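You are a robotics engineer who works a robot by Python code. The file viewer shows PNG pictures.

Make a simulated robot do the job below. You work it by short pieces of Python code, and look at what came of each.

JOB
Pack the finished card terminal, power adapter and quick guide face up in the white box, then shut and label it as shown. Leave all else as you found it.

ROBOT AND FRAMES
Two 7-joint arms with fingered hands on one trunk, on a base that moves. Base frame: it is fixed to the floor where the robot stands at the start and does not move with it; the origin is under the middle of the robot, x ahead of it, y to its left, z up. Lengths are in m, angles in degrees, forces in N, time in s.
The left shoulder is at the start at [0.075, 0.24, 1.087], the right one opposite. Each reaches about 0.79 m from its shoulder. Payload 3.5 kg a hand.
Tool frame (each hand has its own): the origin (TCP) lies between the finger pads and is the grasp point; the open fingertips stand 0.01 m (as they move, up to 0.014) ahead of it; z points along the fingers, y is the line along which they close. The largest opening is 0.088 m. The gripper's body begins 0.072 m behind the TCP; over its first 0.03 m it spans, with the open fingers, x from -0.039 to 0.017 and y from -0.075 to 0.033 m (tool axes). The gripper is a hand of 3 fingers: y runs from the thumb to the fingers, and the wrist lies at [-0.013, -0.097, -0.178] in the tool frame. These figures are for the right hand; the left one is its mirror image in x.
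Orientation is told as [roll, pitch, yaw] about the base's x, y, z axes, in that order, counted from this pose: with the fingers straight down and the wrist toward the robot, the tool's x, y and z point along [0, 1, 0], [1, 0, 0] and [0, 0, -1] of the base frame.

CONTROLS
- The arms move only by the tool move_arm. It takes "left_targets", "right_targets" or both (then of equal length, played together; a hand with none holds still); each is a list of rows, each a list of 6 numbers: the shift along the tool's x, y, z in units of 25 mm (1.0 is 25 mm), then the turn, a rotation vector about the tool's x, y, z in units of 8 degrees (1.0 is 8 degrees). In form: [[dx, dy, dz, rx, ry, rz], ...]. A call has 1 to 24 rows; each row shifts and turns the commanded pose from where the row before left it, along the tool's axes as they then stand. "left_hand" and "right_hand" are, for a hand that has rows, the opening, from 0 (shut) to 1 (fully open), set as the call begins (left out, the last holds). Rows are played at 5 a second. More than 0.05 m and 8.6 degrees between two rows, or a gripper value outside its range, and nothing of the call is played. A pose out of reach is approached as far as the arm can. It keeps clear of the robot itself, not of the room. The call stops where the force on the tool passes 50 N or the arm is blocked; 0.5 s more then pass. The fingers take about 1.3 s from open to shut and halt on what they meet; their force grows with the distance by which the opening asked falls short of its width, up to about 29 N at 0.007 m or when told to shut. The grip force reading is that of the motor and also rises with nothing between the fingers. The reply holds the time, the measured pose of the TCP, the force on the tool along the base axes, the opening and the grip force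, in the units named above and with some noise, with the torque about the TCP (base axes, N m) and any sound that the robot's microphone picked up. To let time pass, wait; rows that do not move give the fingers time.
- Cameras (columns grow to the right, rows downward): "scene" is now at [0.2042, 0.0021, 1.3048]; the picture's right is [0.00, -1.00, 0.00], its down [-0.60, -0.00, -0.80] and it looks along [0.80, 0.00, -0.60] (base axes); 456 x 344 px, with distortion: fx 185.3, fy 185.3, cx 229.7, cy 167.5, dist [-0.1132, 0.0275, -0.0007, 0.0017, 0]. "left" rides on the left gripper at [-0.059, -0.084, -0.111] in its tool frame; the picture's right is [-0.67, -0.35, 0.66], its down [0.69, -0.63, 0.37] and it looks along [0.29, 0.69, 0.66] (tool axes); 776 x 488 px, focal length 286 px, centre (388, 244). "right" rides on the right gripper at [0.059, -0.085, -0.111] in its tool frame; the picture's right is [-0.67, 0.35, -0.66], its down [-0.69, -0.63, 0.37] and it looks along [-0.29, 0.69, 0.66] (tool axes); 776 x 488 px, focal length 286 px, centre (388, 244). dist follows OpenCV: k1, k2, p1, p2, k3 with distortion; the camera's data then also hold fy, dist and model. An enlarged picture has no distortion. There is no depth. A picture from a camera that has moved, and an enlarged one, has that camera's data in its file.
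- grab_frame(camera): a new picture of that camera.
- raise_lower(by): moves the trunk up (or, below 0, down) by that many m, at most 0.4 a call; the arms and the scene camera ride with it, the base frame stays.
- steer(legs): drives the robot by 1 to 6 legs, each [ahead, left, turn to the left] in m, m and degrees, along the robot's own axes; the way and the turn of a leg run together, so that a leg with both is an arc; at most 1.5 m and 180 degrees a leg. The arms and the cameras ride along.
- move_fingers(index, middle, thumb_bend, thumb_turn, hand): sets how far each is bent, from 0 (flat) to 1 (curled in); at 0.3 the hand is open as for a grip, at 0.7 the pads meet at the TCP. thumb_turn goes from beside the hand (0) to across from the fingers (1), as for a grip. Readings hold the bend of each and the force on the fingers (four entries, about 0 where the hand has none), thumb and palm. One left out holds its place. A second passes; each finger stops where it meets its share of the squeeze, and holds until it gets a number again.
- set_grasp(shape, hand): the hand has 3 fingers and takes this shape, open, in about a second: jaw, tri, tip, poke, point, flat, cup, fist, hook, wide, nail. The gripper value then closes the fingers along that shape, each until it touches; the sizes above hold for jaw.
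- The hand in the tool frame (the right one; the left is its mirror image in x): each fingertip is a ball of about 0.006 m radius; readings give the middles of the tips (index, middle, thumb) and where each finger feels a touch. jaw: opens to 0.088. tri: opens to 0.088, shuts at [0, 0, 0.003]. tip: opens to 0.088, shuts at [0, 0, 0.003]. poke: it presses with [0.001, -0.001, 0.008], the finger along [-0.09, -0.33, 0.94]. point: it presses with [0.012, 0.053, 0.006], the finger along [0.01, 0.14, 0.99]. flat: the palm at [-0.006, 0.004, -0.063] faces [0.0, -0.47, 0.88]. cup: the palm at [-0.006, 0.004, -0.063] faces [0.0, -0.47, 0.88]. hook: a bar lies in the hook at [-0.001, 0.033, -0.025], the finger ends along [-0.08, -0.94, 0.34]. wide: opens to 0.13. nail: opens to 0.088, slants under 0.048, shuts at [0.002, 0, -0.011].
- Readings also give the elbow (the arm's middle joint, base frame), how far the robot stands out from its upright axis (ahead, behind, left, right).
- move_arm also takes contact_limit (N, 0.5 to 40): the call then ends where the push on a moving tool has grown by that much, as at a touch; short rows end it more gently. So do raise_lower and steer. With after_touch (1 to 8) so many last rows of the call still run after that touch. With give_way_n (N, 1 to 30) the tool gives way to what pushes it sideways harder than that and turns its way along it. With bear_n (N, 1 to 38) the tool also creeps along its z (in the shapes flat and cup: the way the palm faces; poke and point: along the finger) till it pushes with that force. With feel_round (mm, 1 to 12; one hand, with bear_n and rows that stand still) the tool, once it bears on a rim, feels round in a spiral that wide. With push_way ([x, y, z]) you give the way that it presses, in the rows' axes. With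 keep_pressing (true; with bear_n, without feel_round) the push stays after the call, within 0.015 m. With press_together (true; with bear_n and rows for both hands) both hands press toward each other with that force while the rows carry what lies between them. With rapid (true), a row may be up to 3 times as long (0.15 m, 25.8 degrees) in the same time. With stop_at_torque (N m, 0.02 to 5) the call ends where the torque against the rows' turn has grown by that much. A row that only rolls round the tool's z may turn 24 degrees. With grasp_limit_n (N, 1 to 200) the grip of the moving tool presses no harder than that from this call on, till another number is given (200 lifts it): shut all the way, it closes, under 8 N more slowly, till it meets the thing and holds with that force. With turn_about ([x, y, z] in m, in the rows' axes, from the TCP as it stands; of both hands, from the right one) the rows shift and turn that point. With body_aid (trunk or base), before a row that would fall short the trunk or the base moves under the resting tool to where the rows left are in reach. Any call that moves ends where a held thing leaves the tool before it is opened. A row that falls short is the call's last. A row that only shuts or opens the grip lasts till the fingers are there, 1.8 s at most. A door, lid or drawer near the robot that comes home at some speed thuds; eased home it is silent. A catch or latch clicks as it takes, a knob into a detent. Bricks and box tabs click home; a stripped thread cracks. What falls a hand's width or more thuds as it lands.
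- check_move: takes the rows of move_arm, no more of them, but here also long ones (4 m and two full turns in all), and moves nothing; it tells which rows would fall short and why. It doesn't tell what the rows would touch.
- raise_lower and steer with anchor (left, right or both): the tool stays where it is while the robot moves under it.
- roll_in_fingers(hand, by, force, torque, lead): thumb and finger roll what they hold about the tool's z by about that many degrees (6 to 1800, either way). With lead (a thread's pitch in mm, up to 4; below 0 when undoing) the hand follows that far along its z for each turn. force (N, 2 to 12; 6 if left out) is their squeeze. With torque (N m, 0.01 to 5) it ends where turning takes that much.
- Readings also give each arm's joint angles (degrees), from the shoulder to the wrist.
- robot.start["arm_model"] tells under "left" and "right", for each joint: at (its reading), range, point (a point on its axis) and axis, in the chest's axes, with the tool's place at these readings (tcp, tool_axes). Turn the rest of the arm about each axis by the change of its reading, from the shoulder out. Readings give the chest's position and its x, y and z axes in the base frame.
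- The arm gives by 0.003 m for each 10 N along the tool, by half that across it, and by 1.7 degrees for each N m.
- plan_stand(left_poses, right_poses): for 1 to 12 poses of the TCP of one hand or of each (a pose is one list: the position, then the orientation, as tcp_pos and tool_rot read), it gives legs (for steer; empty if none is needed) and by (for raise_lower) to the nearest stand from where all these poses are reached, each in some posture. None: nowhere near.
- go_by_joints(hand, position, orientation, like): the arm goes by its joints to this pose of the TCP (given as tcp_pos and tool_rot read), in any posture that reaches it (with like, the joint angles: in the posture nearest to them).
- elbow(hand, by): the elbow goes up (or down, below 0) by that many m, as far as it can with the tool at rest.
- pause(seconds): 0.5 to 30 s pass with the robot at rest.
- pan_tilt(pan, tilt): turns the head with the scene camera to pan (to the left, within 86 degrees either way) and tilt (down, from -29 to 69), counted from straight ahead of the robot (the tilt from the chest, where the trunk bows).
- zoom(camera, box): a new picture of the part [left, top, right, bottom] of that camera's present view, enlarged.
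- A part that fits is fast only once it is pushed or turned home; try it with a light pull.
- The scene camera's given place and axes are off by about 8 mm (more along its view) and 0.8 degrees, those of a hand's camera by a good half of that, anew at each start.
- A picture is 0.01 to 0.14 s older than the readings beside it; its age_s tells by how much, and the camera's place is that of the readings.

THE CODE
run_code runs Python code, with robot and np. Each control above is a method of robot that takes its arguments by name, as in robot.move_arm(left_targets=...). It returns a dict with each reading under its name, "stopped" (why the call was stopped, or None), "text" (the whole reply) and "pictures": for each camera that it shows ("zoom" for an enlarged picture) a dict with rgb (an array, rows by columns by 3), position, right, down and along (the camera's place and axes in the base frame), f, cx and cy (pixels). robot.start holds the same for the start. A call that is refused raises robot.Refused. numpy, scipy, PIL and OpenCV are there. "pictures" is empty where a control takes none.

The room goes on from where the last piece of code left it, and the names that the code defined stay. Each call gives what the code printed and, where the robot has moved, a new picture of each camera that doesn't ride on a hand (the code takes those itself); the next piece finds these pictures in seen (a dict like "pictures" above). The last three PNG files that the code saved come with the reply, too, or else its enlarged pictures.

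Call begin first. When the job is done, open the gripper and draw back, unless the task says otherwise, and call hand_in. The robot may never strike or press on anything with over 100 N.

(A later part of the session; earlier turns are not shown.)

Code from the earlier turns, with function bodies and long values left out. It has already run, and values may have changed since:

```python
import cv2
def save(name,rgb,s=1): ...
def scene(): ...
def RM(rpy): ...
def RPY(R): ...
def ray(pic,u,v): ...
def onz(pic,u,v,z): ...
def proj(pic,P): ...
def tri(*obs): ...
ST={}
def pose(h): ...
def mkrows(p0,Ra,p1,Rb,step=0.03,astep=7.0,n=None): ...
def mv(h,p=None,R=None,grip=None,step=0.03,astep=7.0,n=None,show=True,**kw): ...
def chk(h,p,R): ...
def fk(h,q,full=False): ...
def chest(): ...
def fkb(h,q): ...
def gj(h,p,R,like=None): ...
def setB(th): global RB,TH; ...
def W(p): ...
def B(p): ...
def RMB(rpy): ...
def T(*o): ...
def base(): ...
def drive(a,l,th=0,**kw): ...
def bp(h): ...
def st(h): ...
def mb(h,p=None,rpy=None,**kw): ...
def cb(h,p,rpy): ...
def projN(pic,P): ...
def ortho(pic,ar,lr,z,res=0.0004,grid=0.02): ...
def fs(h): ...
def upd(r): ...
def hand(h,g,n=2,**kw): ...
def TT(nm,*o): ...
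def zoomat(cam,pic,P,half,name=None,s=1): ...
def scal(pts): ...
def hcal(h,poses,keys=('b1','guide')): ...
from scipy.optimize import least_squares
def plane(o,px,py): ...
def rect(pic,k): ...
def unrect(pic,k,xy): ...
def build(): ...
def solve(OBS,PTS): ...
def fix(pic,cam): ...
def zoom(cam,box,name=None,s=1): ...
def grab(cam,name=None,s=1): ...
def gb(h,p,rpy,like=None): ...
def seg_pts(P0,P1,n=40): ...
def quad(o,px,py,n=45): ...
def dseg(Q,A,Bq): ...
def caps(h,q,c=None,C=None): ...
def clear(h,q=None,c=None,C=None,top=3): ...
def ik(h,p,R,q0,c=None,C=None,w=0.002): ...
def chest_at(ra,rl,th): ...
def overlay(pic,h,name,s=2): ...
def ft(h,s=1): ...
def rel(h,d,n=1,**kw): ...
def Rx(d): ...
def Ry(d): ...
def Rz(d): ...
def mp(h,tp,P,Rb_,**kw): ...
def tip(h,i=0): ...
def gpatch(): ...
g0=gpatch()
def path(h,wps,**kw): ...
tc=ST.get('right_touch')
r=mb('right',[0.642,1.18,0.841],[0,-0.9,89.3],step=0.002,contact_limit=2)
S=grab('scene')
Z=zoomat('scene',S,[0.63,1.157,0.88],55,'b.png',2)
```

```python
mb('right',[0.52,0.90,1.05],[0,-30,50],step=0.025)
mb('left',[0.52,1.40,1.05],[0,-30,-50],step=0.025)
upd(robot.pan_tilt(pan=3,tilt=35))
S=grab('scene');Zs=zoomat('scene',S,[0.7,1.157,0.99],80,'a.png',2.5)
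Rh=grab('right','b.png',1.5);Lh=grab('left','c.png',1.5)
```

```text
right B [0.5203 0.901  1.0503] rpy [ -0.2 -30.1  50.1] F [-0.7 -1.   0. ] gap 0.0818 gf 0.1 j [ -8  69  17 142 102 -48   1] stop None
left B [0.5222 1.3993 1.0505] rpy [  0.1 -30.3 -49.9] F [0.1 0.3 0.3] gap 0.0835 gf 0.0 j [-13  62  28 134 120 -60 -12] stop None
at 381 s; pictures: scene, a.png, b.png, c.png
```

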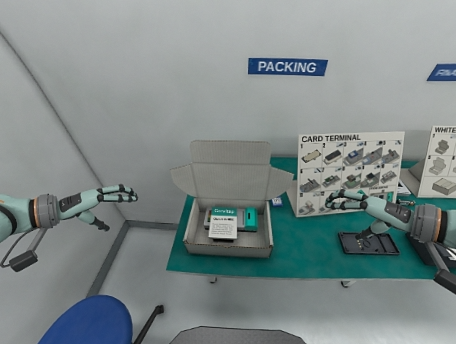

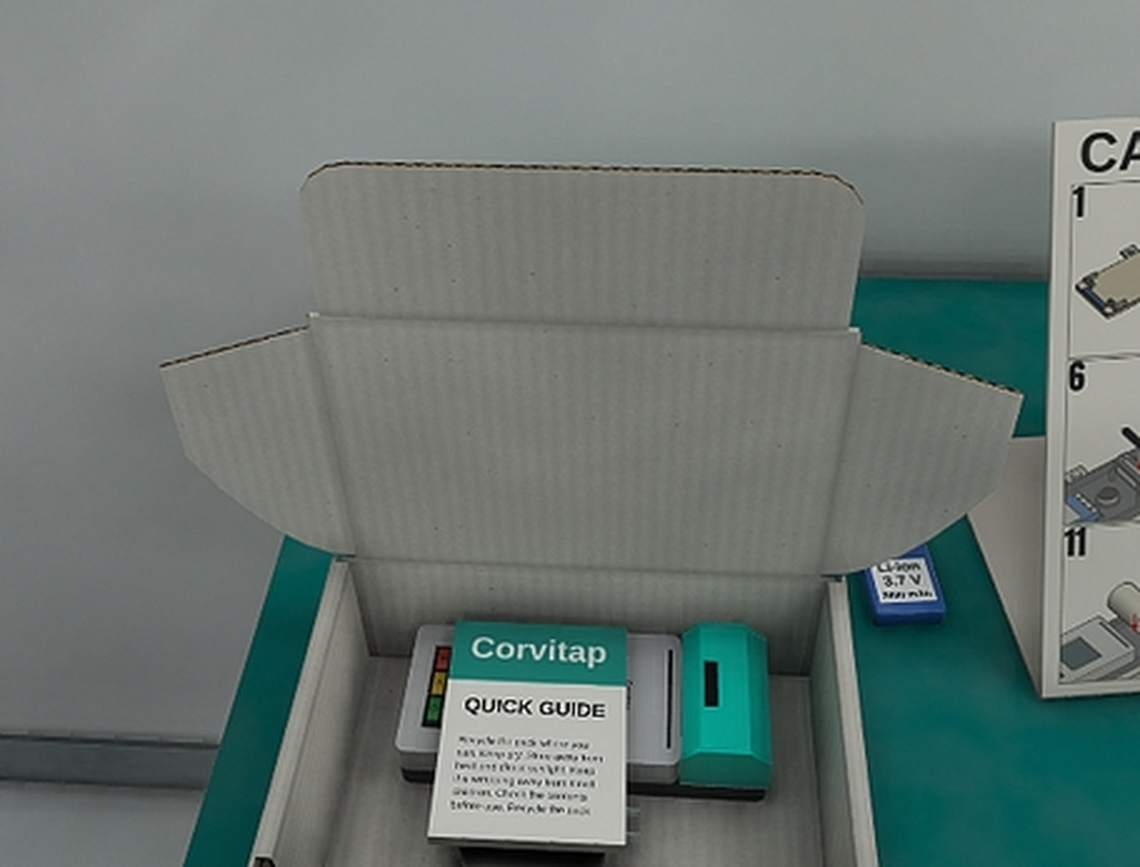

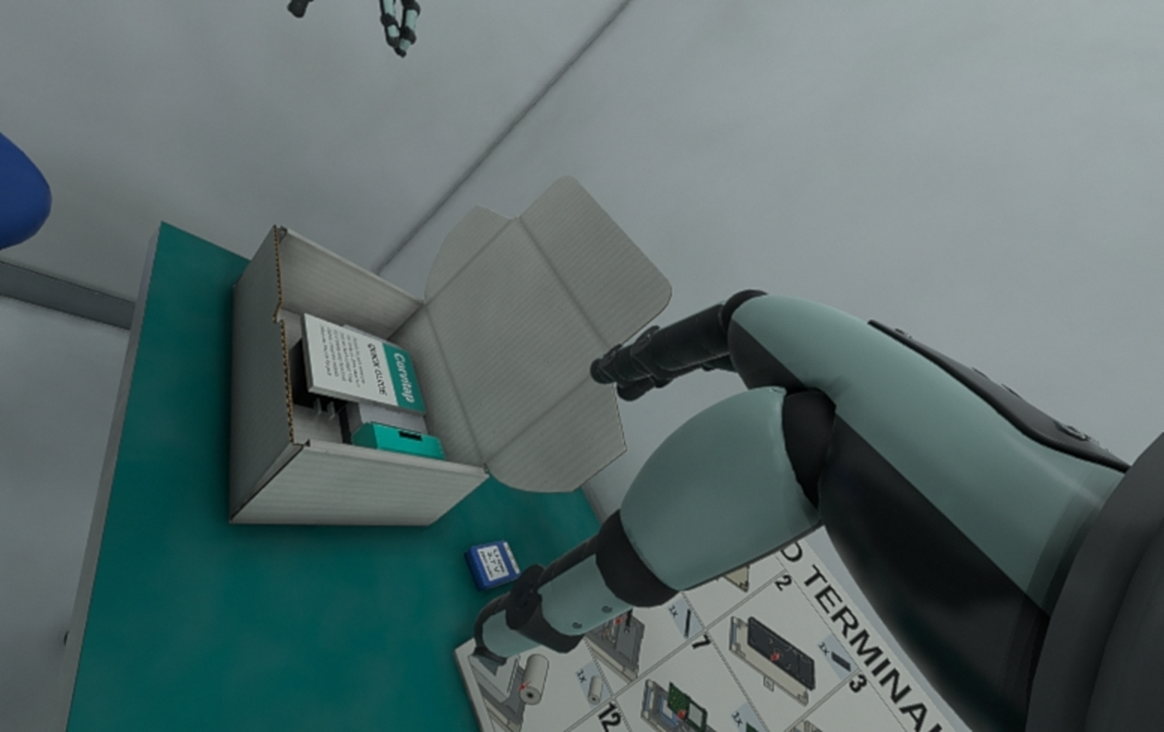

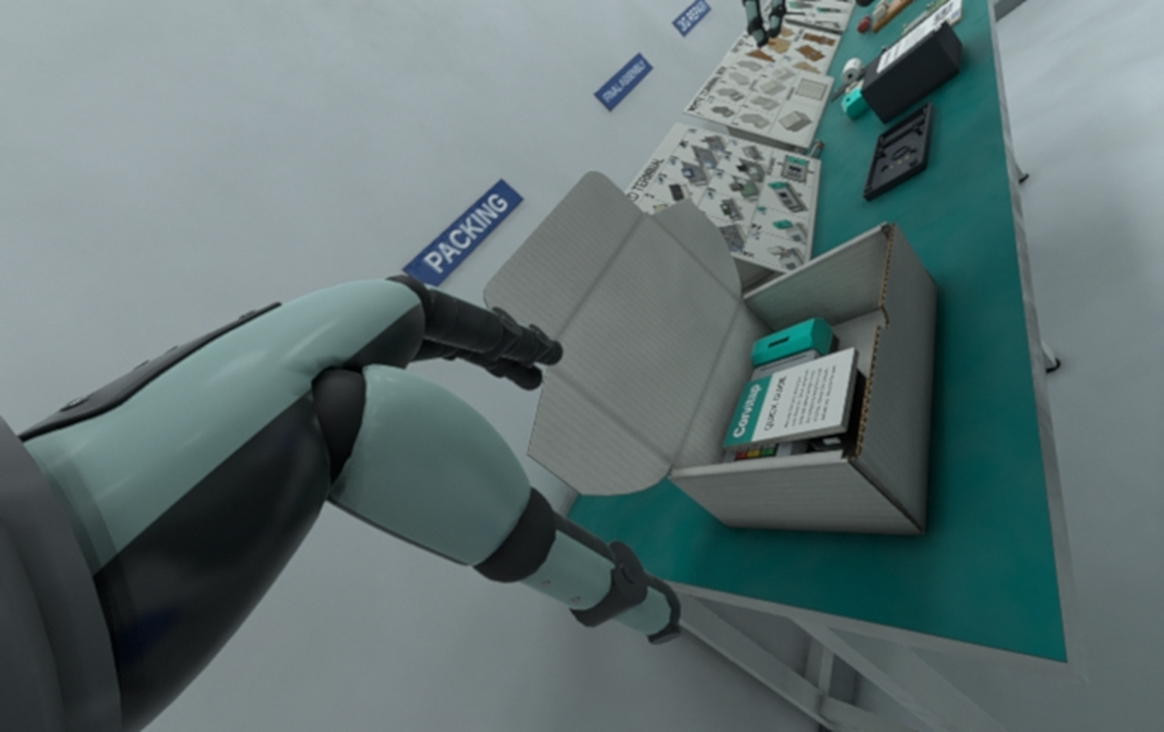

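```python
TT('wRt',(Zs,2.5,1022,396),(Rh,1.5,627,451),(Lh,1.5,689,198))
TT('wRb',(Zs,2.5,993,494),(Rh,1.5,576,490))
TT('wLt',(Zs,2.5,161,366),(Rh,1.5,477,206),(Lh,1.5,528,453))
TT('wLb',(Zs,2.5,186,458),(Lh,1.5,579,494))
TT('lidL',(Zs,2.5,310,314),(Rh,1.5,516,217));TT('lidR',(Zs,2.5,860,329),(Lh,1.5,650,214))
TT('tBR',(Zs,2.5,844,580),(Rh,1.5,488,474));TT('tBL',(Zs,2.5,334,561),(Lh,1.5,669,475))
TT('bFR',(Rh,1.5,229,522),(Lh,1.5,938,284));TT('bFL',(Rh,1.5,234,288),(Lh,1.5,923,533))
TT('tFL',(Rh,1.5,275,226),(Lh,1.5,855,458));TT('tFR',(Rh,1.5,292,443),(Lh,1.5,893,225))
def orthoA(pic,lr,zr,a0,res=0.0005,grid=0.02):
    zz=np.arange(zr[1],zr[0],-res);ll=np.arange(lr[1],lr[0],-res);Zz,L=np.meshgrid(zz,ll,indexing='ij')
    P=np.stack([a0+0.012*(L-1.157),L,Zz],-1)@RB.T;u,v=projN(pic,P)
    im=np.ascontiguousarray(cv2.remap(pic['rgb'],u.astype('f4'),v.astype('f4'),cv2.INTER_CUBIC));ov=im.copy()
    for a in np.arange(np.ceil(zr[0]/grid)*grid,zr[1],grid):
        y=int(round((zr[1]-a)/res));cv2.line(ov,(0,y),(im.shape[1],y),(255,255,0),1)
        for q in(im,ov):cv2.putText(q,'%.2f'%a,(0,y-2),0,0.4,(255,60,60),1)
    for l in np.arange(np.ceil(lr[0]/grid)*grid,lr[1],grid):
        x=int(round((lr[1]-l)/res));cv2.line(ov,(x,0),(x,im.shape[0]),(255,255,0),1)
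        for q in(im,ov):cv2.putText(q,'%.2f'%l,(x+1,10),0,0.4,(255,60,60),1)
    return cv2.addWeighted(im,0.7,ov,0.3,0)
save('c.png',orthoA(Zs,(0.94,1.38),(0.86,1.14),0.707,res=0.0004))
```

```text
wRt [0.7054 0.9621 1.0111] [0.0012, 0.0006, 0.0009]
wRb [0.7039 0.9633 0.9549] [0.0031, 0.0031]
wLt [0.7143 1.3446 1.0108] [0.0011, 0.002, 0.0011]
wLb [0.7128 1.3457 0.956 ] [0.0015, 0.0015]
lidL [0.7134 1.2715 1.0435] [0.0012, 0.0012]
lidR [0.7095 1.0349 1.0416] [0.0026, 0.0026]
tBR [0.7039 1.0249 0.8857] [0.0003, 0.0003]
tBL [0.7075 1.2825 0.8874] [0.0008, 0.0008]
bFR [0.539  1.0278 0.8013] [0.0002, 0.0002]
bFL [0.5464 1.285  0.7996] [0.0009, 0.0009]
tFL [0.5407 1.2845 0.8827] [0.0015, 0.0015]
tFR [0.5348 1.0325 0.8823] [0.0008, 0.0008]
at 381 s; pictures: c.png
```

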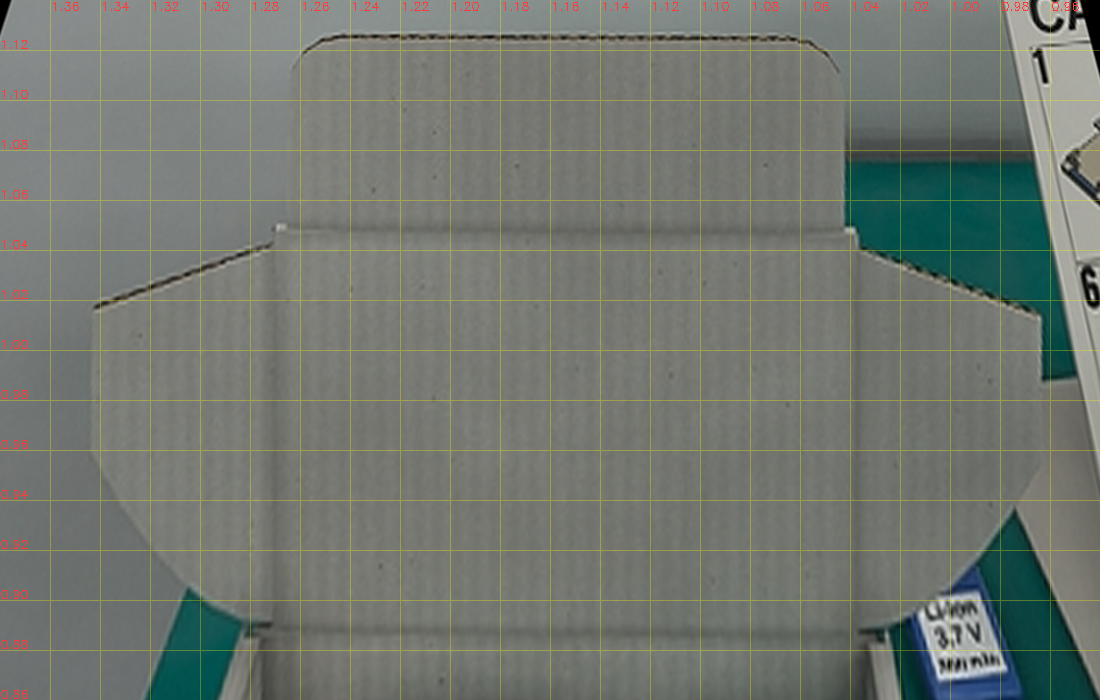

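```python
ez=np.array([0,0,1.])
CR={'right':np.array([0.707,1.038,0]),'left':np.array([0.7125,1.271,0])}
def un(h,th):
    s=1 if h=='right' else -1;t=np.radians(th);M=Rz(-1.3)
    return M@np.array([-np.sin(t),-s*np.cos(t),0]),M@np.array([np.cos(t),-s*np.sin(t),0])
def wingpose(h,th,ph,r=0.06,z=0.968,off=0.0075,beta=25):
    u,n=un(h,th);uh,nh=un(h,ph);b_=np.radians(beta)
    zt=-uh*np.cos(b_)-ez*np.sin(b_);Rb_=np.array([np.cross(nh,zt),nh,zt]).T
    P=CR[h]+r*u+off*n+z*ez;tp=np.array([-0.002 if h=='right' else 0.002,0.026,0.003])
    return P-Rb_@tp,Rb_
def phi(th): return 0+th*0.6
q=np.array(ST['right_joint angles'])
for th in range(0,141,20):
    p,Rb_=wingpose('right',th,phi(th));q,e=ik('right',p,RB@Rb_,q);print(th,p,q.round(),round(e,3),caps('right',q)['upper'][1].round(2),clear('right',q,top=1))
```

```text
0 [0.6871 0.9766 0.9711] [ 24.  39. -13. 104.  88. -52.  58.] 0.0 [0.33 0.7  0.96] [(0.052, 'fing', 'b1')]
20 [0.6665 0.9835 0.9711] [ 16.  29.  -8. 117.  63. -58.  77.] 0.0 [0.29 0.74 0.92] [(0.068, 'fing', 'b1')]
40 [0.6487 0.9974 0.9711] [ 10.  15.  -7. 126.  41. -66.  89.] 0.0 [0.26 0.81 0.89] [(0.087, 'fing', 'b1')]
60 [0.6362 1.0169 0.9711] [  5.   1. -13. 131.  18. -70.  95.] 0.0 [0.23 0.88 0.87] [(0.106, 'fing', 'b1')]
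80 [0.6304 1.04   0.9711] [  1. -11. -22. 129.  -9. -69. 104.] 0.0 [0.21 0.95 0.88] [(0.124, 'fing', 'b1')]
100 [0.6326 1.0643 0.9711] [  1. -19. -29. 122. -33. -70. 119.] 0.0 [0.2  0.99 0.9 ] [(0.14, 'fing', 'b1')]
120 [0.6426 1.0871 0.9711] [  7. -23. -33. 110. -48. -82. 140.] 0.0 [0.23 1.01 0.91] [(0.152, 'fing', 'b1')]
140 [0.6596 1.1059 0.9711] [  21.  -23.  -33.   95.  -44. -105.  164.] 0.0 [0.29 1.02 0.92] [(0.161, 'fing', 'b1')]
at 381 s; pictures: none, as the robot has not moved
```

```python
mb('right',[0.56,0.90,1.05],[0,-10,50],step=0.025)
mb('left',[0.56,1.38,1.05],[0,-10,-50],step=0.025)
drive(0.15,1.152,0)
def phi(th): return -5+th*0.55
for beta in(30,45):
  q=np.array([40,60,-50,100,90,-60,50.])
  for th in range(0,141,35):
    p,Rb_=wingpose('right',th,phi(th),beta=beta);q,e=ik('right',p,RB@Rb_,q);print(beta,th,p,q.round(),round(e,3),caps('right',q)['upper'][1].round(2),clear('right',q,top=1))
def chkpath(h,wps):
    p0,Ra_=pose(h);rows=[]
    for p,Rb_,n in wps:
        p1=W(p);R1=RMB(Rb_) if np.ndim(Rb_)==1 else RB@Rb_;rows+=mkrows(p0,Ra_,p1,R1,n=n);p0,Ra_=p1,R1
    print(robot.check_move(**{h+'_targets':rows})['text'].split('\n')[0])
for beta in(30,45):
    chkpath('right',[(*wingpose('right',0,-5,r=0.11,beta=beta),8)]+[(*wingpose('right',th,phi(th),beta=beta),1) for th in range(0,141,10)])
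```

```text
right B [0.5602 0.8997 1.0491] rpy [ 0.2 -9.9 49.6] F [0.9 0.2 0.6] gap 0.0818 gf 0.1 j [ 27  86 -11 133 107 -59  19] stop None
left B [0.5598 1.38   1.05  ] rpy [ -0.1  -9.7 -50.1] F [ 0.3  0.  -0.2] gap 0.0835 gf 0.1 j [ 14  88   1 129 116 -60   8] stop None
base (array([0.1487, 1.153 ]), 0.10000000000000142) None
30 0 [0.6873 0.9746 0.9712] [ 33.  55. -26.  95. 110. -44.  41.] 0.0 [0.34 0.69 1.03] [(0.053, 'fing', 'b1')]
30 35 [0.652  0.9906 0.9712] [ 17.  37.  -9. 118.  62. -57.  83.] 0.0 [0.28 0.74 0.95] [(0.082, 'fing', 'b1')]
30 70 [0.6303 1.0252 0.9712] [ 11.  14. -11. 130.  28. -76. 102.] 0.0 [0.24 0.85 0.89] [(0.115, 'fing', 'b1')]
30 105 [0.6307 1.0678 0.9712] [ 10.  -4. -24. 126.  -8. -85. 119.] 0.0 [0.24 0.95 0.88] [(0.142, 'fing', 'b1')]
30 140 [0.6546 1.1046 0.9712] [ 18. -17. -28. 109. -33. -94. 141.] 0.0 [0.26 1.02 0.9 ] [(0.159, 'fing', 'b1')]
45 0 [0.6872 0.9755 0.9715] [ 42.  62. -36. 101.  94. -46.  57.] 0.0 [0.36 0.68 1.08] [(0.057, 'fing', 'b1')]
45 35 [0.6523 0.9915 0.9715] [ 28.  53. -23. 121.  58. -66. 101.] 0.0 [0.32 0.7  1.01] [(0.083, 'fing', 'b1')]
45 70 [0.6308 1.0259 0.9715] [ 26.  34. -26. 130.  40. -99. 129.] 0.0 [0.32 0.77 0.95] [(0.115, 'fing', 'b1')]
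45 105 [0.6315 1.0683 0.9715] [  28.   11.  -31.  125.   21. -123.  144.] 0.0 [0.33 0.89 0.91] [(0.142, 'fing', 'b1')]
45 140 [0.6555 1.1048 0.9715] [  34.   -6.  -32.  107.    6. -134.  159.] 0.0 [0.34 0.98 0.92] [(0.159, 'fing', 'b1')]
every row is in reach
every row is in reach
at 390 s; pictures: scene
```

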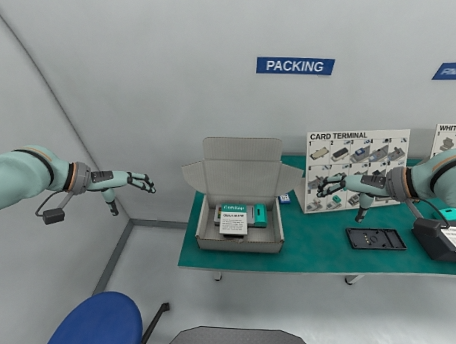

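```python
BETA=35
mb('right',*wingpose('right',0,-5,r=0.125,z=0.99,off=0.015,beta=BETA),grip=0.5,step=0.02)
r=mb('right',*wingpose('right',0,-5,r=0.061,off=0.015,beta=BETA),step=0.006,contact_limit=2.5)
def look(names=('a.png',),half=75,P=(0.68,1.157,0.97)):
    S=grab('scene');return zoomat('scene',S,list(P),half,names[0],2)
Z=look()
if not r['stopped']:
    r=path('right',[(*wingpose('right',th,phi(th),beta=BETA),1) for th in range(0,46,5)],contact_limit=6);fs('right');ft('right',0.5)
    Z=look(('b.png',));Lh=grab('left','c.png',1.5)
```

```text
right B [0.6951 0.907  0.9921] rpy [55.  -0.1  3.7] F [-0.2 -0.3 -0.3] gap 0.0437 gf 0.0 j [ 34  64 -23  92 121 -50  35] stop None
right B [0.6946 0.9743 0.9731] rpy [55.2 -0.   3.7] F [-0.8  0.4  0.7] gap 0.0437 gf 0.1 j [ 37  59 -31  97 105 -42  46] stop None
right B [0.6432 0.998  0.9702] rpy [ 55.1   0.4 -21.3] F [ 2.8 -1.8 -0.2] gap 0.044 gf 0.1 j [ 22  52 -23 125  45 -58 113] stop None
 touch [[0.0044, 0.023, 0.0046], [-0.0097, 0.0243, 0.0033], None] ff [0.9, 1.7, 0.0, 0.0, 0.0, 0.0] tips [[0.0053, 0.0277, 0.0033], [-0.0093, 0.0277, 0.0028], [0.0005, -0.0282, 0.0018]] bend [0.51, 0.5, 0.5, 1.0] tq [-0.02, -0.02, -0.04]
F [ 1.12 -2.21  0.3 ] T [-0.053 -0.037 -0.02 ] r [ 0.009  0.001 -0.025] [0.6436 0.9984 0.9702]
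at 401 s; pictures: scene, a.png, b.png, c.png
```

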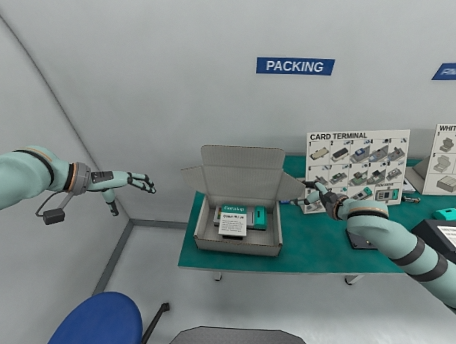

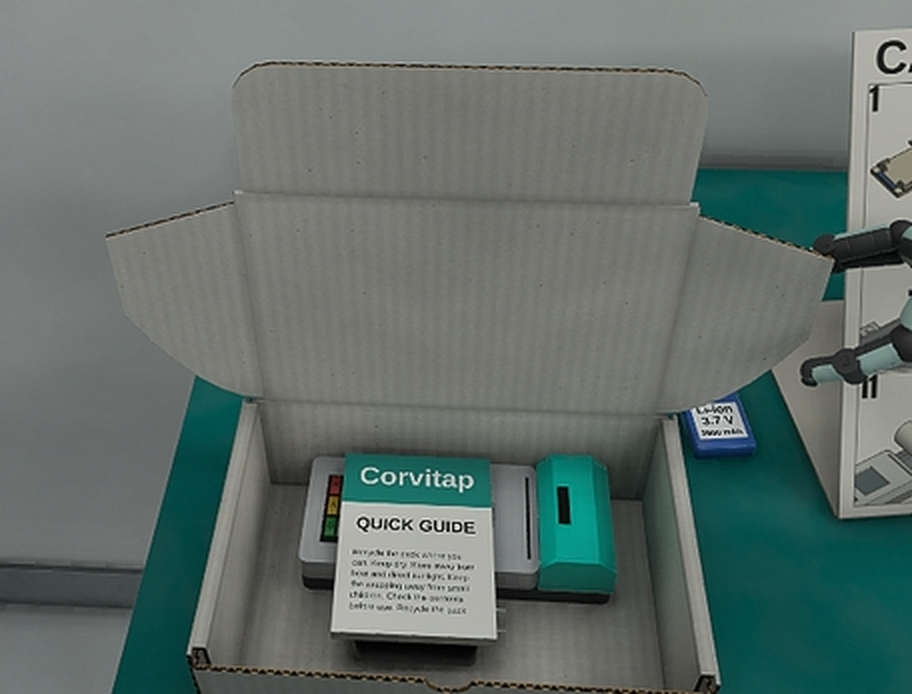

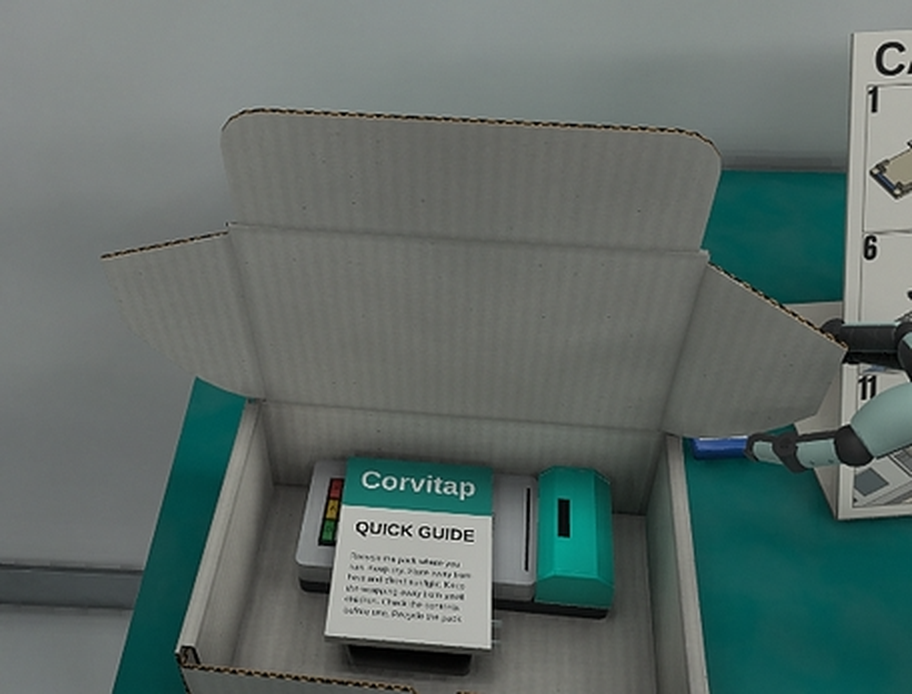

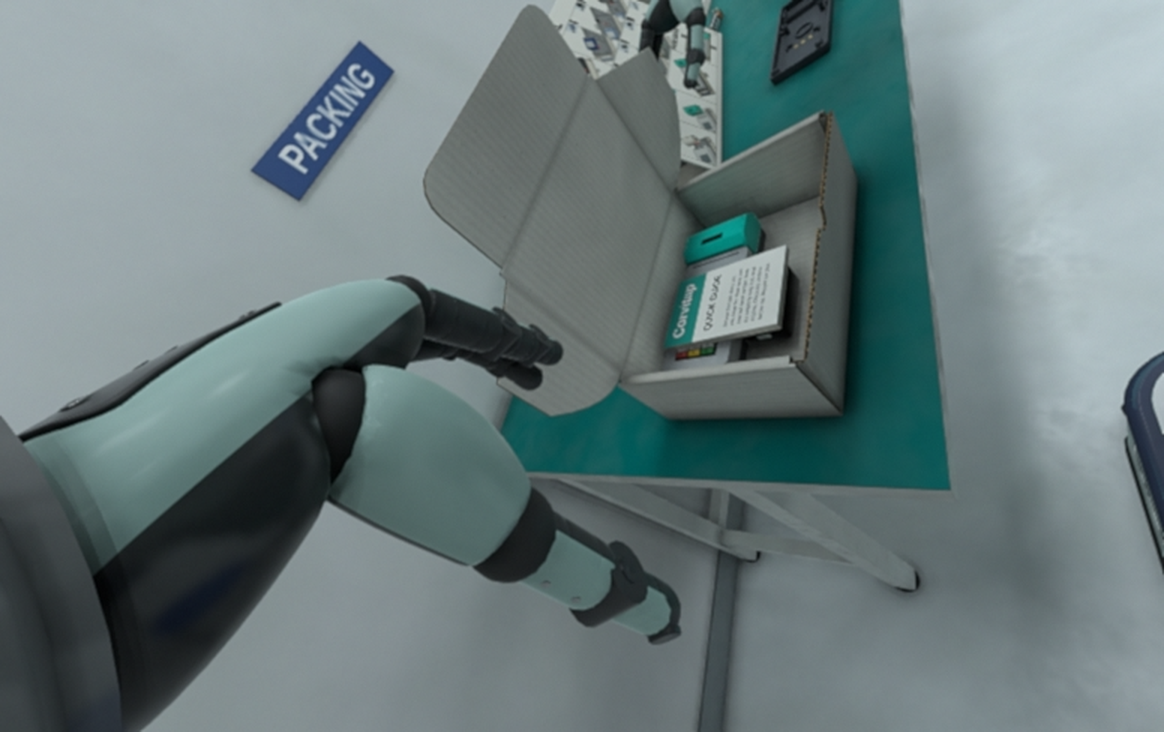

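```python
BX=dict(a=0.7098,l=1.1545,yaw=-1.3,lid=89.5,wr=0.,wl=0.,flap=0.,front=3.5)
HZ=0.884;LL=0.160;HW=0.1165
def bpt(x,name):
    lam=np.radians(x['lid']);e=np.array([-np.cos(lam),0,np.sin(lam)]);m=np.array([-np.sin(lam),0,-np.cos(lam)]);Y=np.array([0,1.,0])
    k=name[0]
    if k=='body': p=np.array(name[1:])
    elif k=='lid': p=e*name[1]+Y*name[2]+m*(name[3] if len(name)>3 else 0)
    elif k in('wr','wl'):
        s=-1 if k=='wr' else 1;t=np.radians(x[k]);p=e*name[1]+s*Y*(HW+name[2]*np.cos(t))+m*name[2]*np.sin(t)
    elif k=='flap':
        t=np.radians(x['flap']);p=e*(LL+name[1]*np.cos(t))+m*name[1]*np.sin(t)+Y*name[2]
    elif k=='front':
        t=np.radians(x['front']);p=np.array([-0.1655-name[1]*np.sin(t),name[2],-0.082+name[1]*np.cos(t)])
    return np.array([x['a'],x['l'],HZ])+Rz(x['yaw'])@p
NP={'wRt':('wr',0.127,0.075),'wRb':('wr',0.071,0.075),'wLt':('wl',0.127,0.075),'wLb':('wl',0.071,0.075),'lidR':('lid',LL,-HW),'lidL':('lid',LL,HW),
'tBR':('body',-0.003,-0.129,0.001),'tBL':('body',-0.003,0.129,0.001),'bFR':('body',-0.167,-0.129,-0.084),'bFL':('body',-0.167,0.129,-0.084),'bBR':('body',0,-0.129,-0.084),'bBL':('body',0,0.129,-0.084),
'fR':('flap',0.078,-0.091),'fL':('flap',0.078,0.091),'tFR':('front',0.081,-0.125),'tFL':('front',0.081,0.125)}
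def outline(x):
    Ls=[[('body',0,-.129,0),('body',-.165,-.129,0),('body',-.165,-.129,-.084),('body',0,-.129,-.084),('body',0,-.129,0)],[('body',0,.129,0),('body',-.165,.129,0),('body',-.165,.129,-.084),('body',0,.129,-.084),('body',0,.129,0)],
    [('front',0,-.125),('front',.081,-.125),('front',.081,.125),('front',0,.125),('front',0,-.125)],[('lid',0,-HW),('lid',LL,-HW),('lid',LL,HW),('lid',0,HW),('lid',0,-HW)],
    [('flap',0,-.111),('flap',.06,-.111),('flap',.073,-.105),('flap',.078,-.091),('flap',.078,.091),('flap',.073,.105),('flap',.06,.111),('flap',0,.111)]]
    for k in('wr','wl'): Ls.append([(k,.003,0),(k,.005,.013),(k,.017,.034),(k,.04,.056),(k,.071,.075),(k,.127,.075),(k,.154,0)])
    return [[bpt(x,n) for n in L] for L in Ls]
def drawbox(pic,x,name=None,s=2):
    im=cv2.resize(pic['rgb'],None,fx=s,fy=s,interpolation=cv2.INTER_CUBIC)
    for L in outline(x):
        for A,Bq in zip(L[:-1],L[1:]):
            P=np.array([W(q) for q in np.linspace(A,Bq,max(2,int(np.linalg.norm(A-Bq)/0.005)))]);u,v=projN(pic,P)
            for uu,vv in zip(u,v):
                if abs(uu)<3000 and abs(vv)<3000: cv2.circle(im,(int((uu+.5)*s),int((vv+.5)*s)),1,(255,0,0),-1)
    if name: save(name,im)
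    return im
def fitbox(obs,free=('a','l','yaw','lid','wr','wl','flap'),x0=None):
    x0=dict(BX if x0 is None else x0);sc=np.array([0.001 if k in'al' else 1 for k in free])
    def f(v):
        x=dict(x0);x.update(zip(free,v*sc));r=[]
        for pic,s,d in obs:
            for n,(u,v_) in d.items():
                o,dd=ray(pic,u/s,v_/s);w=W(bpt(x,NP[n]))-o;r+=list((w-dd*(w@dd))*1000)
        return np.r_[r,0.003*(v-np.array([x0[k] for k in free])/sc)]
    s=least_squares(f,np.array([x0[k] for k in free])/sc);x=dict(x0);x.update(zip(free,s.x*sc))
    print({k:round(float(v),4 if k in'al' else 1) for k,v in x.items()},'rms',np.sqrt(np.mean(s.fun**2)).round(2));return x
x1=fitbox([(Z,2,{'wRt':(847,348),'wRb':(817,418),'wLt':(101,257),'lidL':(229,224),'lidR':(708,252),'tBL':(247,402),'tBR':(678,435),'fL':(255,110),'fR':(682,129)}),(Lh,1.5,{'wRt':(645,46),'wLb':(553,416),'bFL':(842,413),'bFR':(858,177),'bBL':(672,419),'tBL':(617,385)})])
r=path('right',[(*wingpose('right',th,phi(th),beta=BETA),1) for th in range(40,4,-5)]);fs('right')
Z=look(('b.png',));Lh=grab('left');drawbox(Lh,x1,'c.png',1.5);
```

```text
{'a': 0.7045, 'l': 1.1524, 'yaw': -3.8, 'lid': 82.9, 'wr': 21.8, 'wl': 1.9, 'flap': 1.8, 'front': 3.5} rms 1.09
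right B [0.6819 0.9767 0.9724] rpy [54.6  0.1  1.3] F [-0.2  0.1  0.8] gap 0.0435 gf 0.1 j [ 39  66 -38 103  99 -33  53] stop None
 touch None ff [0.0, 0.1, 0.1, 0.0, 0.1, 0.0] tips [[0.0051, 0.0271, 0.0027], [-0.0103, 0.0278, 0.0032], [0.0005, -0.0282, 0.0018]] bend [0.51, 0.5, 0.5, 1.0] tq [-0.01, -0.03, 0.03]
at 404 s; pictures: scene, b.png, c.png
```

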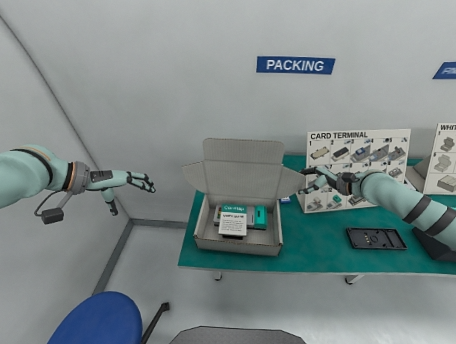

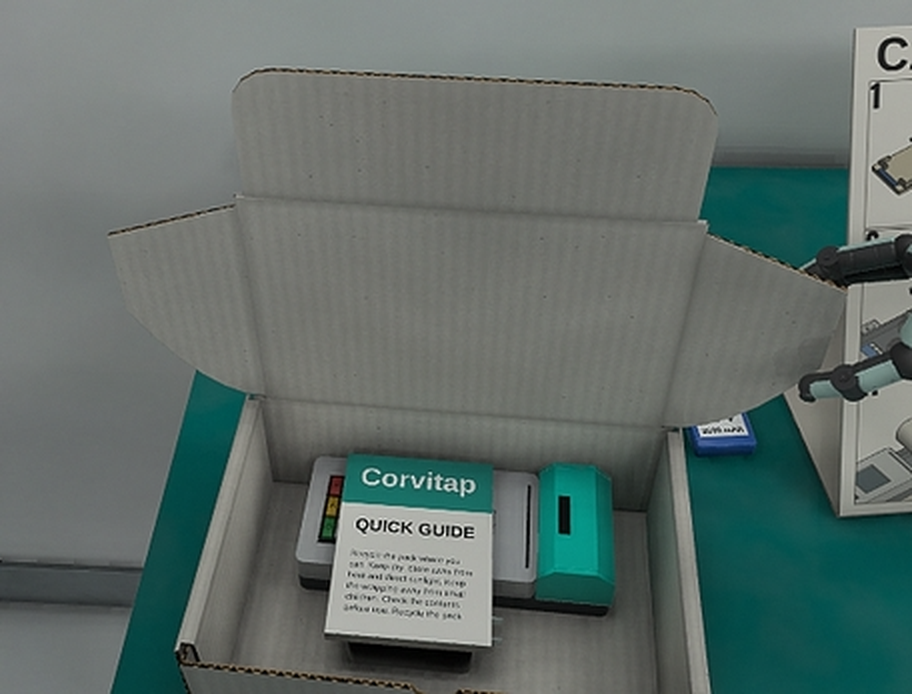

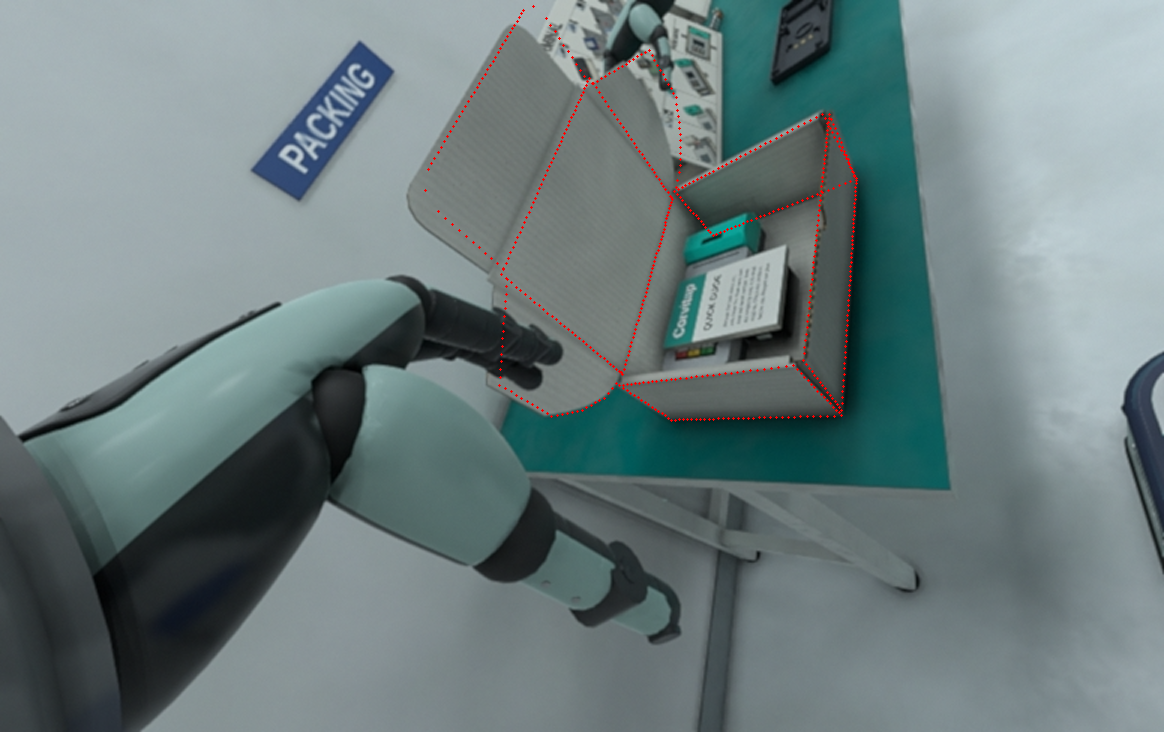

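```python
BX=fitbox([(Z,2,{'wRt':(847,289),'wLt':(108,235),'lidL':(235,196),'lidR':(707,221),'tBL':(247,398),'tBR':(678,430),'fL':(262,69),'fR':(682,89)}),(Lh,1.5,{'wLt':(488,387),'wLb':(550,417),'bFL':(842,413),'bFR':(858,177),'bBL':(672,419),'tBL':(617,385),'lidL':(490,272),'lidR':(584,87)})],x0=x1)
```

```text
{'a': 0.7051, 'l': 1.1523, 'yaw': -3.8, 'lid': 87.5, 'wr': 2.7, 'wl': 0.9, 'flap': -1.4, 'front': 3.5} rms 1.51
at 404 s; pictures: none, as the robot has not moved
```

```python
def bx(X,Y,z): 
    p=np.array([BX['a'],BX['l'],0])+Rz(BX['yaw'])@np.array([X,Y,0]);p[2]=z;return p
def un(h,th):
    s=1 if h=='right' else -1;t=np.radians(th);M=Rz(BX['yaw'])
    return M@np.array([-np.sin(t),-s*np.cos(t),0]),M@np.array([np.cos(t),-s*np.sin(t),0])
def setCR():
    d=-0.084*np.cos(np.radians(BX['lid']));CR['right']=bx(d,-HW,0);CR['left']=bx(d,HW,0)
setCR()
mb('left',bx(-0.105,0.122,0.93),[0,0,BX['yaw']],grip=0.6,step=0.02)
Lh=grab('left');drawbox(Lh,BX,'a.png',1.5)
save('c.png',ortho(Lh,(0.52,0.72),(1.22,1.33),0.884,res=0.0003,grid=0.01));print([tip('left',i) for i in range(3)])
```

```text
left B [0.6081 1.2811 0.9302] rpy [ 0.2 -0.3 -4. ] F [-0.6  0.2  0. ] gap 0.0538 gf 0.0 j [  53   49  -50  125   69 -110  104] stop None
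[array([0.6395, 1.275 , 0.9267]), array([0.6413, 1.2881, 0.9265]), array([0.5759, 1.2832, 0.9273])]
at 407 s; pictures: scene, a.png, c.png
```

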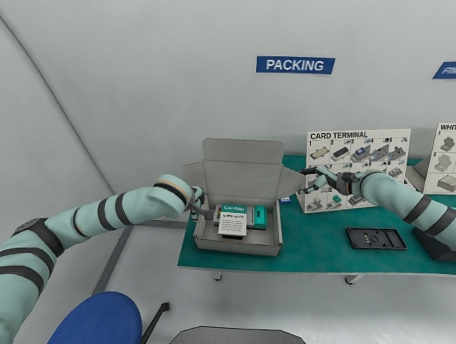

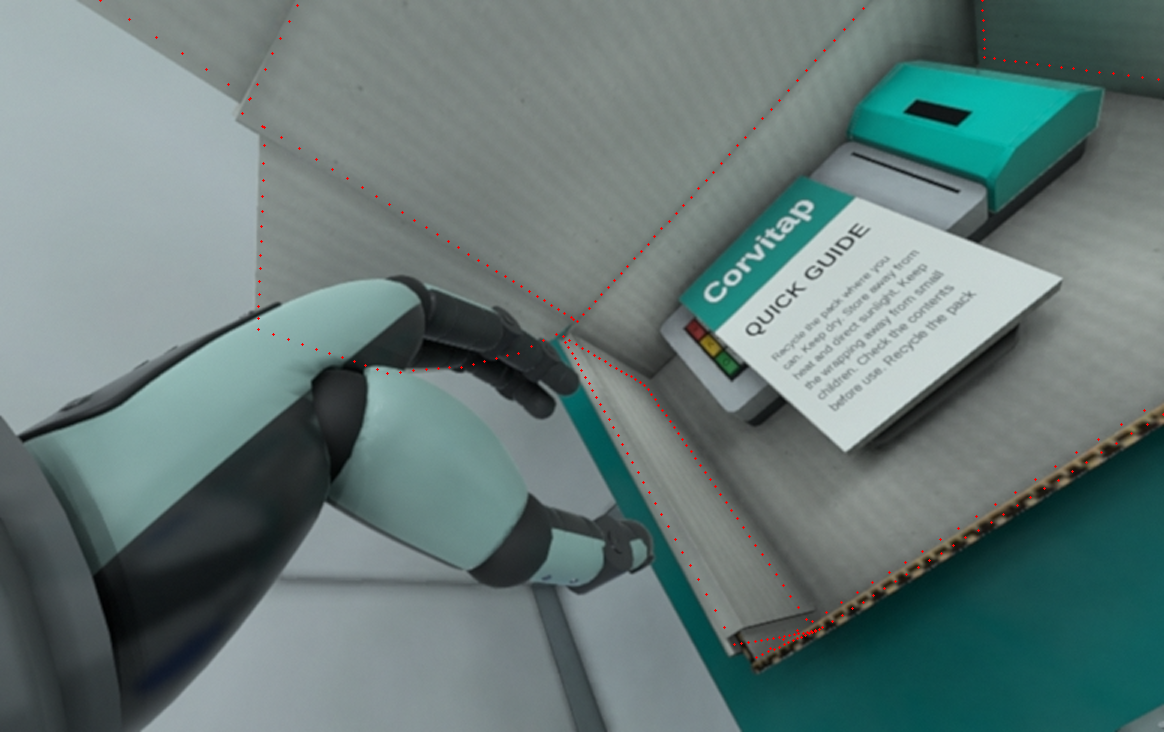

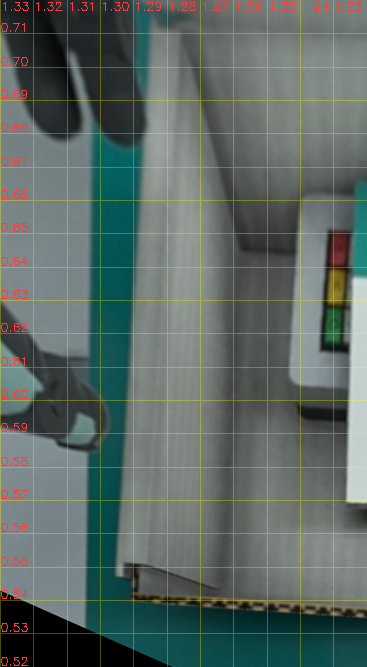

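```python
r=mb('left',[0.606,1.2852,0.90],[0,0,BX['yaw']],step=0.01)
r=mb('left',[0.606,1.2852,0.88],[0,0,BX['yaw']],step=0.002,contact_limit=3);fs('left')
r=upd(robot.move_arm(left_targets=[[0]*6]*8,bear_n=15,keep_pressing=True));st('left');fs('left');print(r['text'].split('\n')[-1])
Lh=grab('left');drawbox(Lh,BX,'a.png',1.5);
```

```text
left B [0.6052 1.2845 0.8998] rpy [-0.3  0.3 -3.8] F [ 1.5 -0.6  0.1] gap 0.0538 gf 0.0 j [  49   48  -52  123   63 -104  101] stop None
left B [0.6052 1.2861 0.8954] rpy [-0.3  0.2 -3.8] F [-0.4 -0.5  1.8] gap 0.0538 gf 0.1 j [  48   48  -52  123   62 -104  101] stop stopped in row 4 (left hand): the force on the tool changed by as much as was asked; the commanded pose now lies on the row's line, as far along as the tool got
 touch [[-0.0033, 0.0352, 0.0104], None, None] ff [1.4, 0.0, 0.0, 0.1, 0.0, 0.1] tips [[-0.004, 0.0317, 0.0037], [0.0092, 0.0326, 0.0039], [-0.0002, -0.0323, 0.0027]] bend [0.46, 0.46, 0.46, 0.99] tq [-0.01, -0.04, -0.05]
left B [0.6047 1.2848 0.8948] rpy [-0.4  0.  -4. ] F [-1.3  1.  15.4] gap 0.0523 gf 0.1 j [  48   48  -52  122   61 -103  100] stop None
 touch [[-0.0033, 0.0349, 0.0094], None, [-0.002, -0.0368, 0.0079]] ff [7.0, 0.0, 0.0, 0.0, 8.6, 0.1] tips [[-0.0055, 0.0316, 0.0034], [0.0092, 0.0326, 0.0039], [-0.0007, -0.0348, 0.0021]] bend [0.46, 0.46, 0.47, 1.0] tq [-0.05, 0.09, 0.05]
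head pan, tilt: [3.0, 35.0]
at 412 s; pictures: scene, a.png
```

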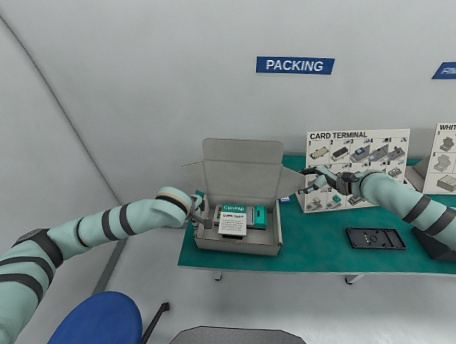

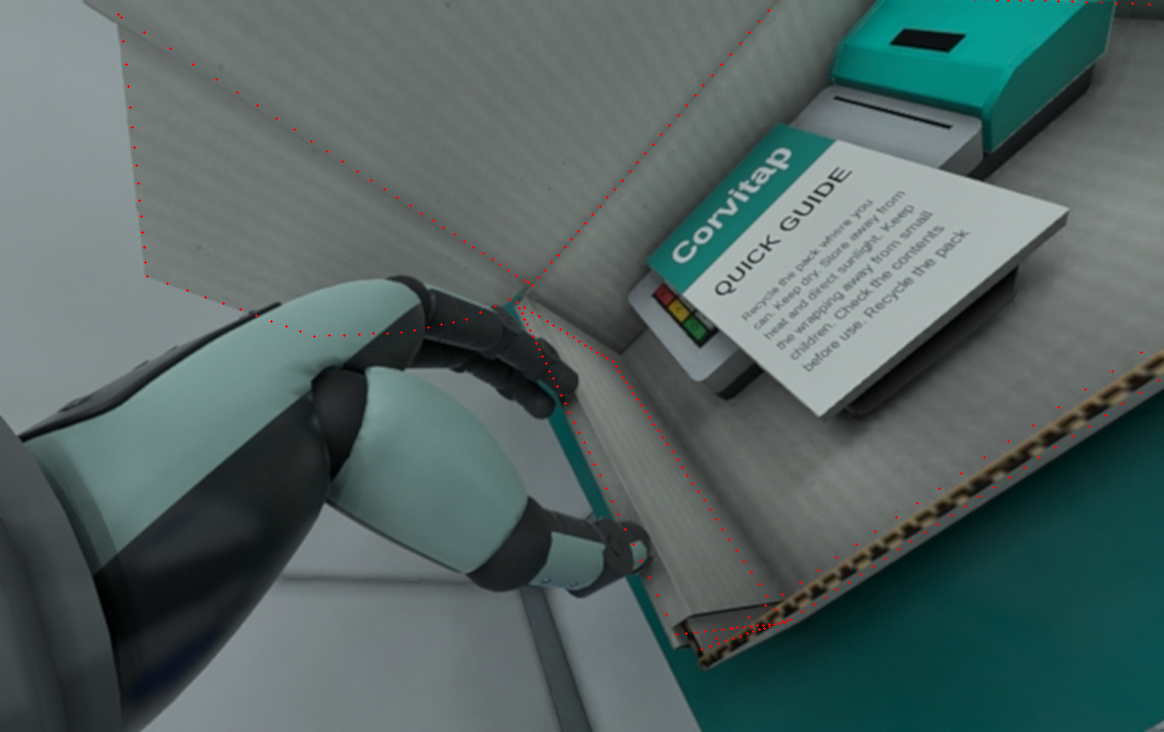

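```python
def wp(h,th,**kw):
    p,Rb_=wingpose(h,th,phi(th),beta=BETA,**kw);return p+Rz(BX['yaw'])@np.array([-0.009*np.cos(np.radians(th)),0,0]),Rb_
r=mb('right',*wp('right',0),step=0.005)
for seg in (range(5,46,5),range(50,81,5)):
    r=path('right',[(*wp('right',th),1) for th in seg],contact_limit=7);fs('right');ft('right',0.5);st('left')
    if r['stopped']: break
Z=look(('b.png',));Lh=grab('left');drawbox(Lh,BX,'c.png',1.5);
```

```text
right B [0.6653 0.9752 0.972 ] rpy [54.7 -0.1  1.3] F [-0.1  0.2  0.4] gap 0.0435 gf 0.1 j [ 37  68 -38 107  96 -31  56] stop None
right B [0.6221 1.0004 0.9736] rpy [ 55.3   0.4 -23.8] F [ 1.7 -1.7 -2. ] gap 0.0446 gf 0.1 j [ 20  53 -24 131  40 -62 122] stop None
 touch [[0.0057, 0.0242, 0.005], [-0.0096, 0.0234, 0.0045], None] ff [2.0, 0.4, 0.1, 0.0, 0.1, 0.0] tips [[0.0052, 0.0289, 0.0036], [-0.0103, 0.0278, 0.0032], [0.0005, -0.0282, 0.0018]] bend [0.5, 0.5, 0.5, 1.0] tq [-0.03, 0.04, -0.06]
F [ 1.54 -1.5  -0.8 ] T [ 0.009  0.029 -0.05 ] r [0.019 0.013 0.011] [0.622  1.0005 0.9737]
left B [0.6049 1.2842 0.8946] rpy [-0.4  0.3 -4. ] F [-0.6  0.7 17. ] gap 0.0484 gf 0.3 j [  48   48  -52  122   62 -104  101] stop None
right B [0.6142 1.0401 0.9684] rpy [ 55.1  -0.1 -42.9] F [-0.5 -1.5  1.3] gap 0.0442 gf 0.1 j [ 20  30 -32 135  21 -97 141] stop None
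 touch [[0.0051, 0.0244, 0.0053], None, None] ff [2.2, 0.0, 0.1, 0.0, 0.0, 0.0] tips [[0.0056, 0.0276, 0.0033], [-0.0091, 0.0283, 0.003], [0.0005, -0.0282, 0.0018]] bend [0.5, 0.5, 0.5, 1.0] tq [-0.01, -0.04, -0.04]
F [ 0.12 -2.75  1.7 ] T [ 0.011 -0.034 -0.07 ] r [0.024 0.003 0.002] [0.6141 1.0405 0.9679]
left B [0.6047 1.2844 0.8946] rpy [-0.4  0.3 -4. ] F [ 0.1 -0.9 14.9] gap 0.0485 gf 0.5 j [  48   48  -52  122   62 -103  100] stop None
at 419 s; pictures: scene, b.png, c.png
```

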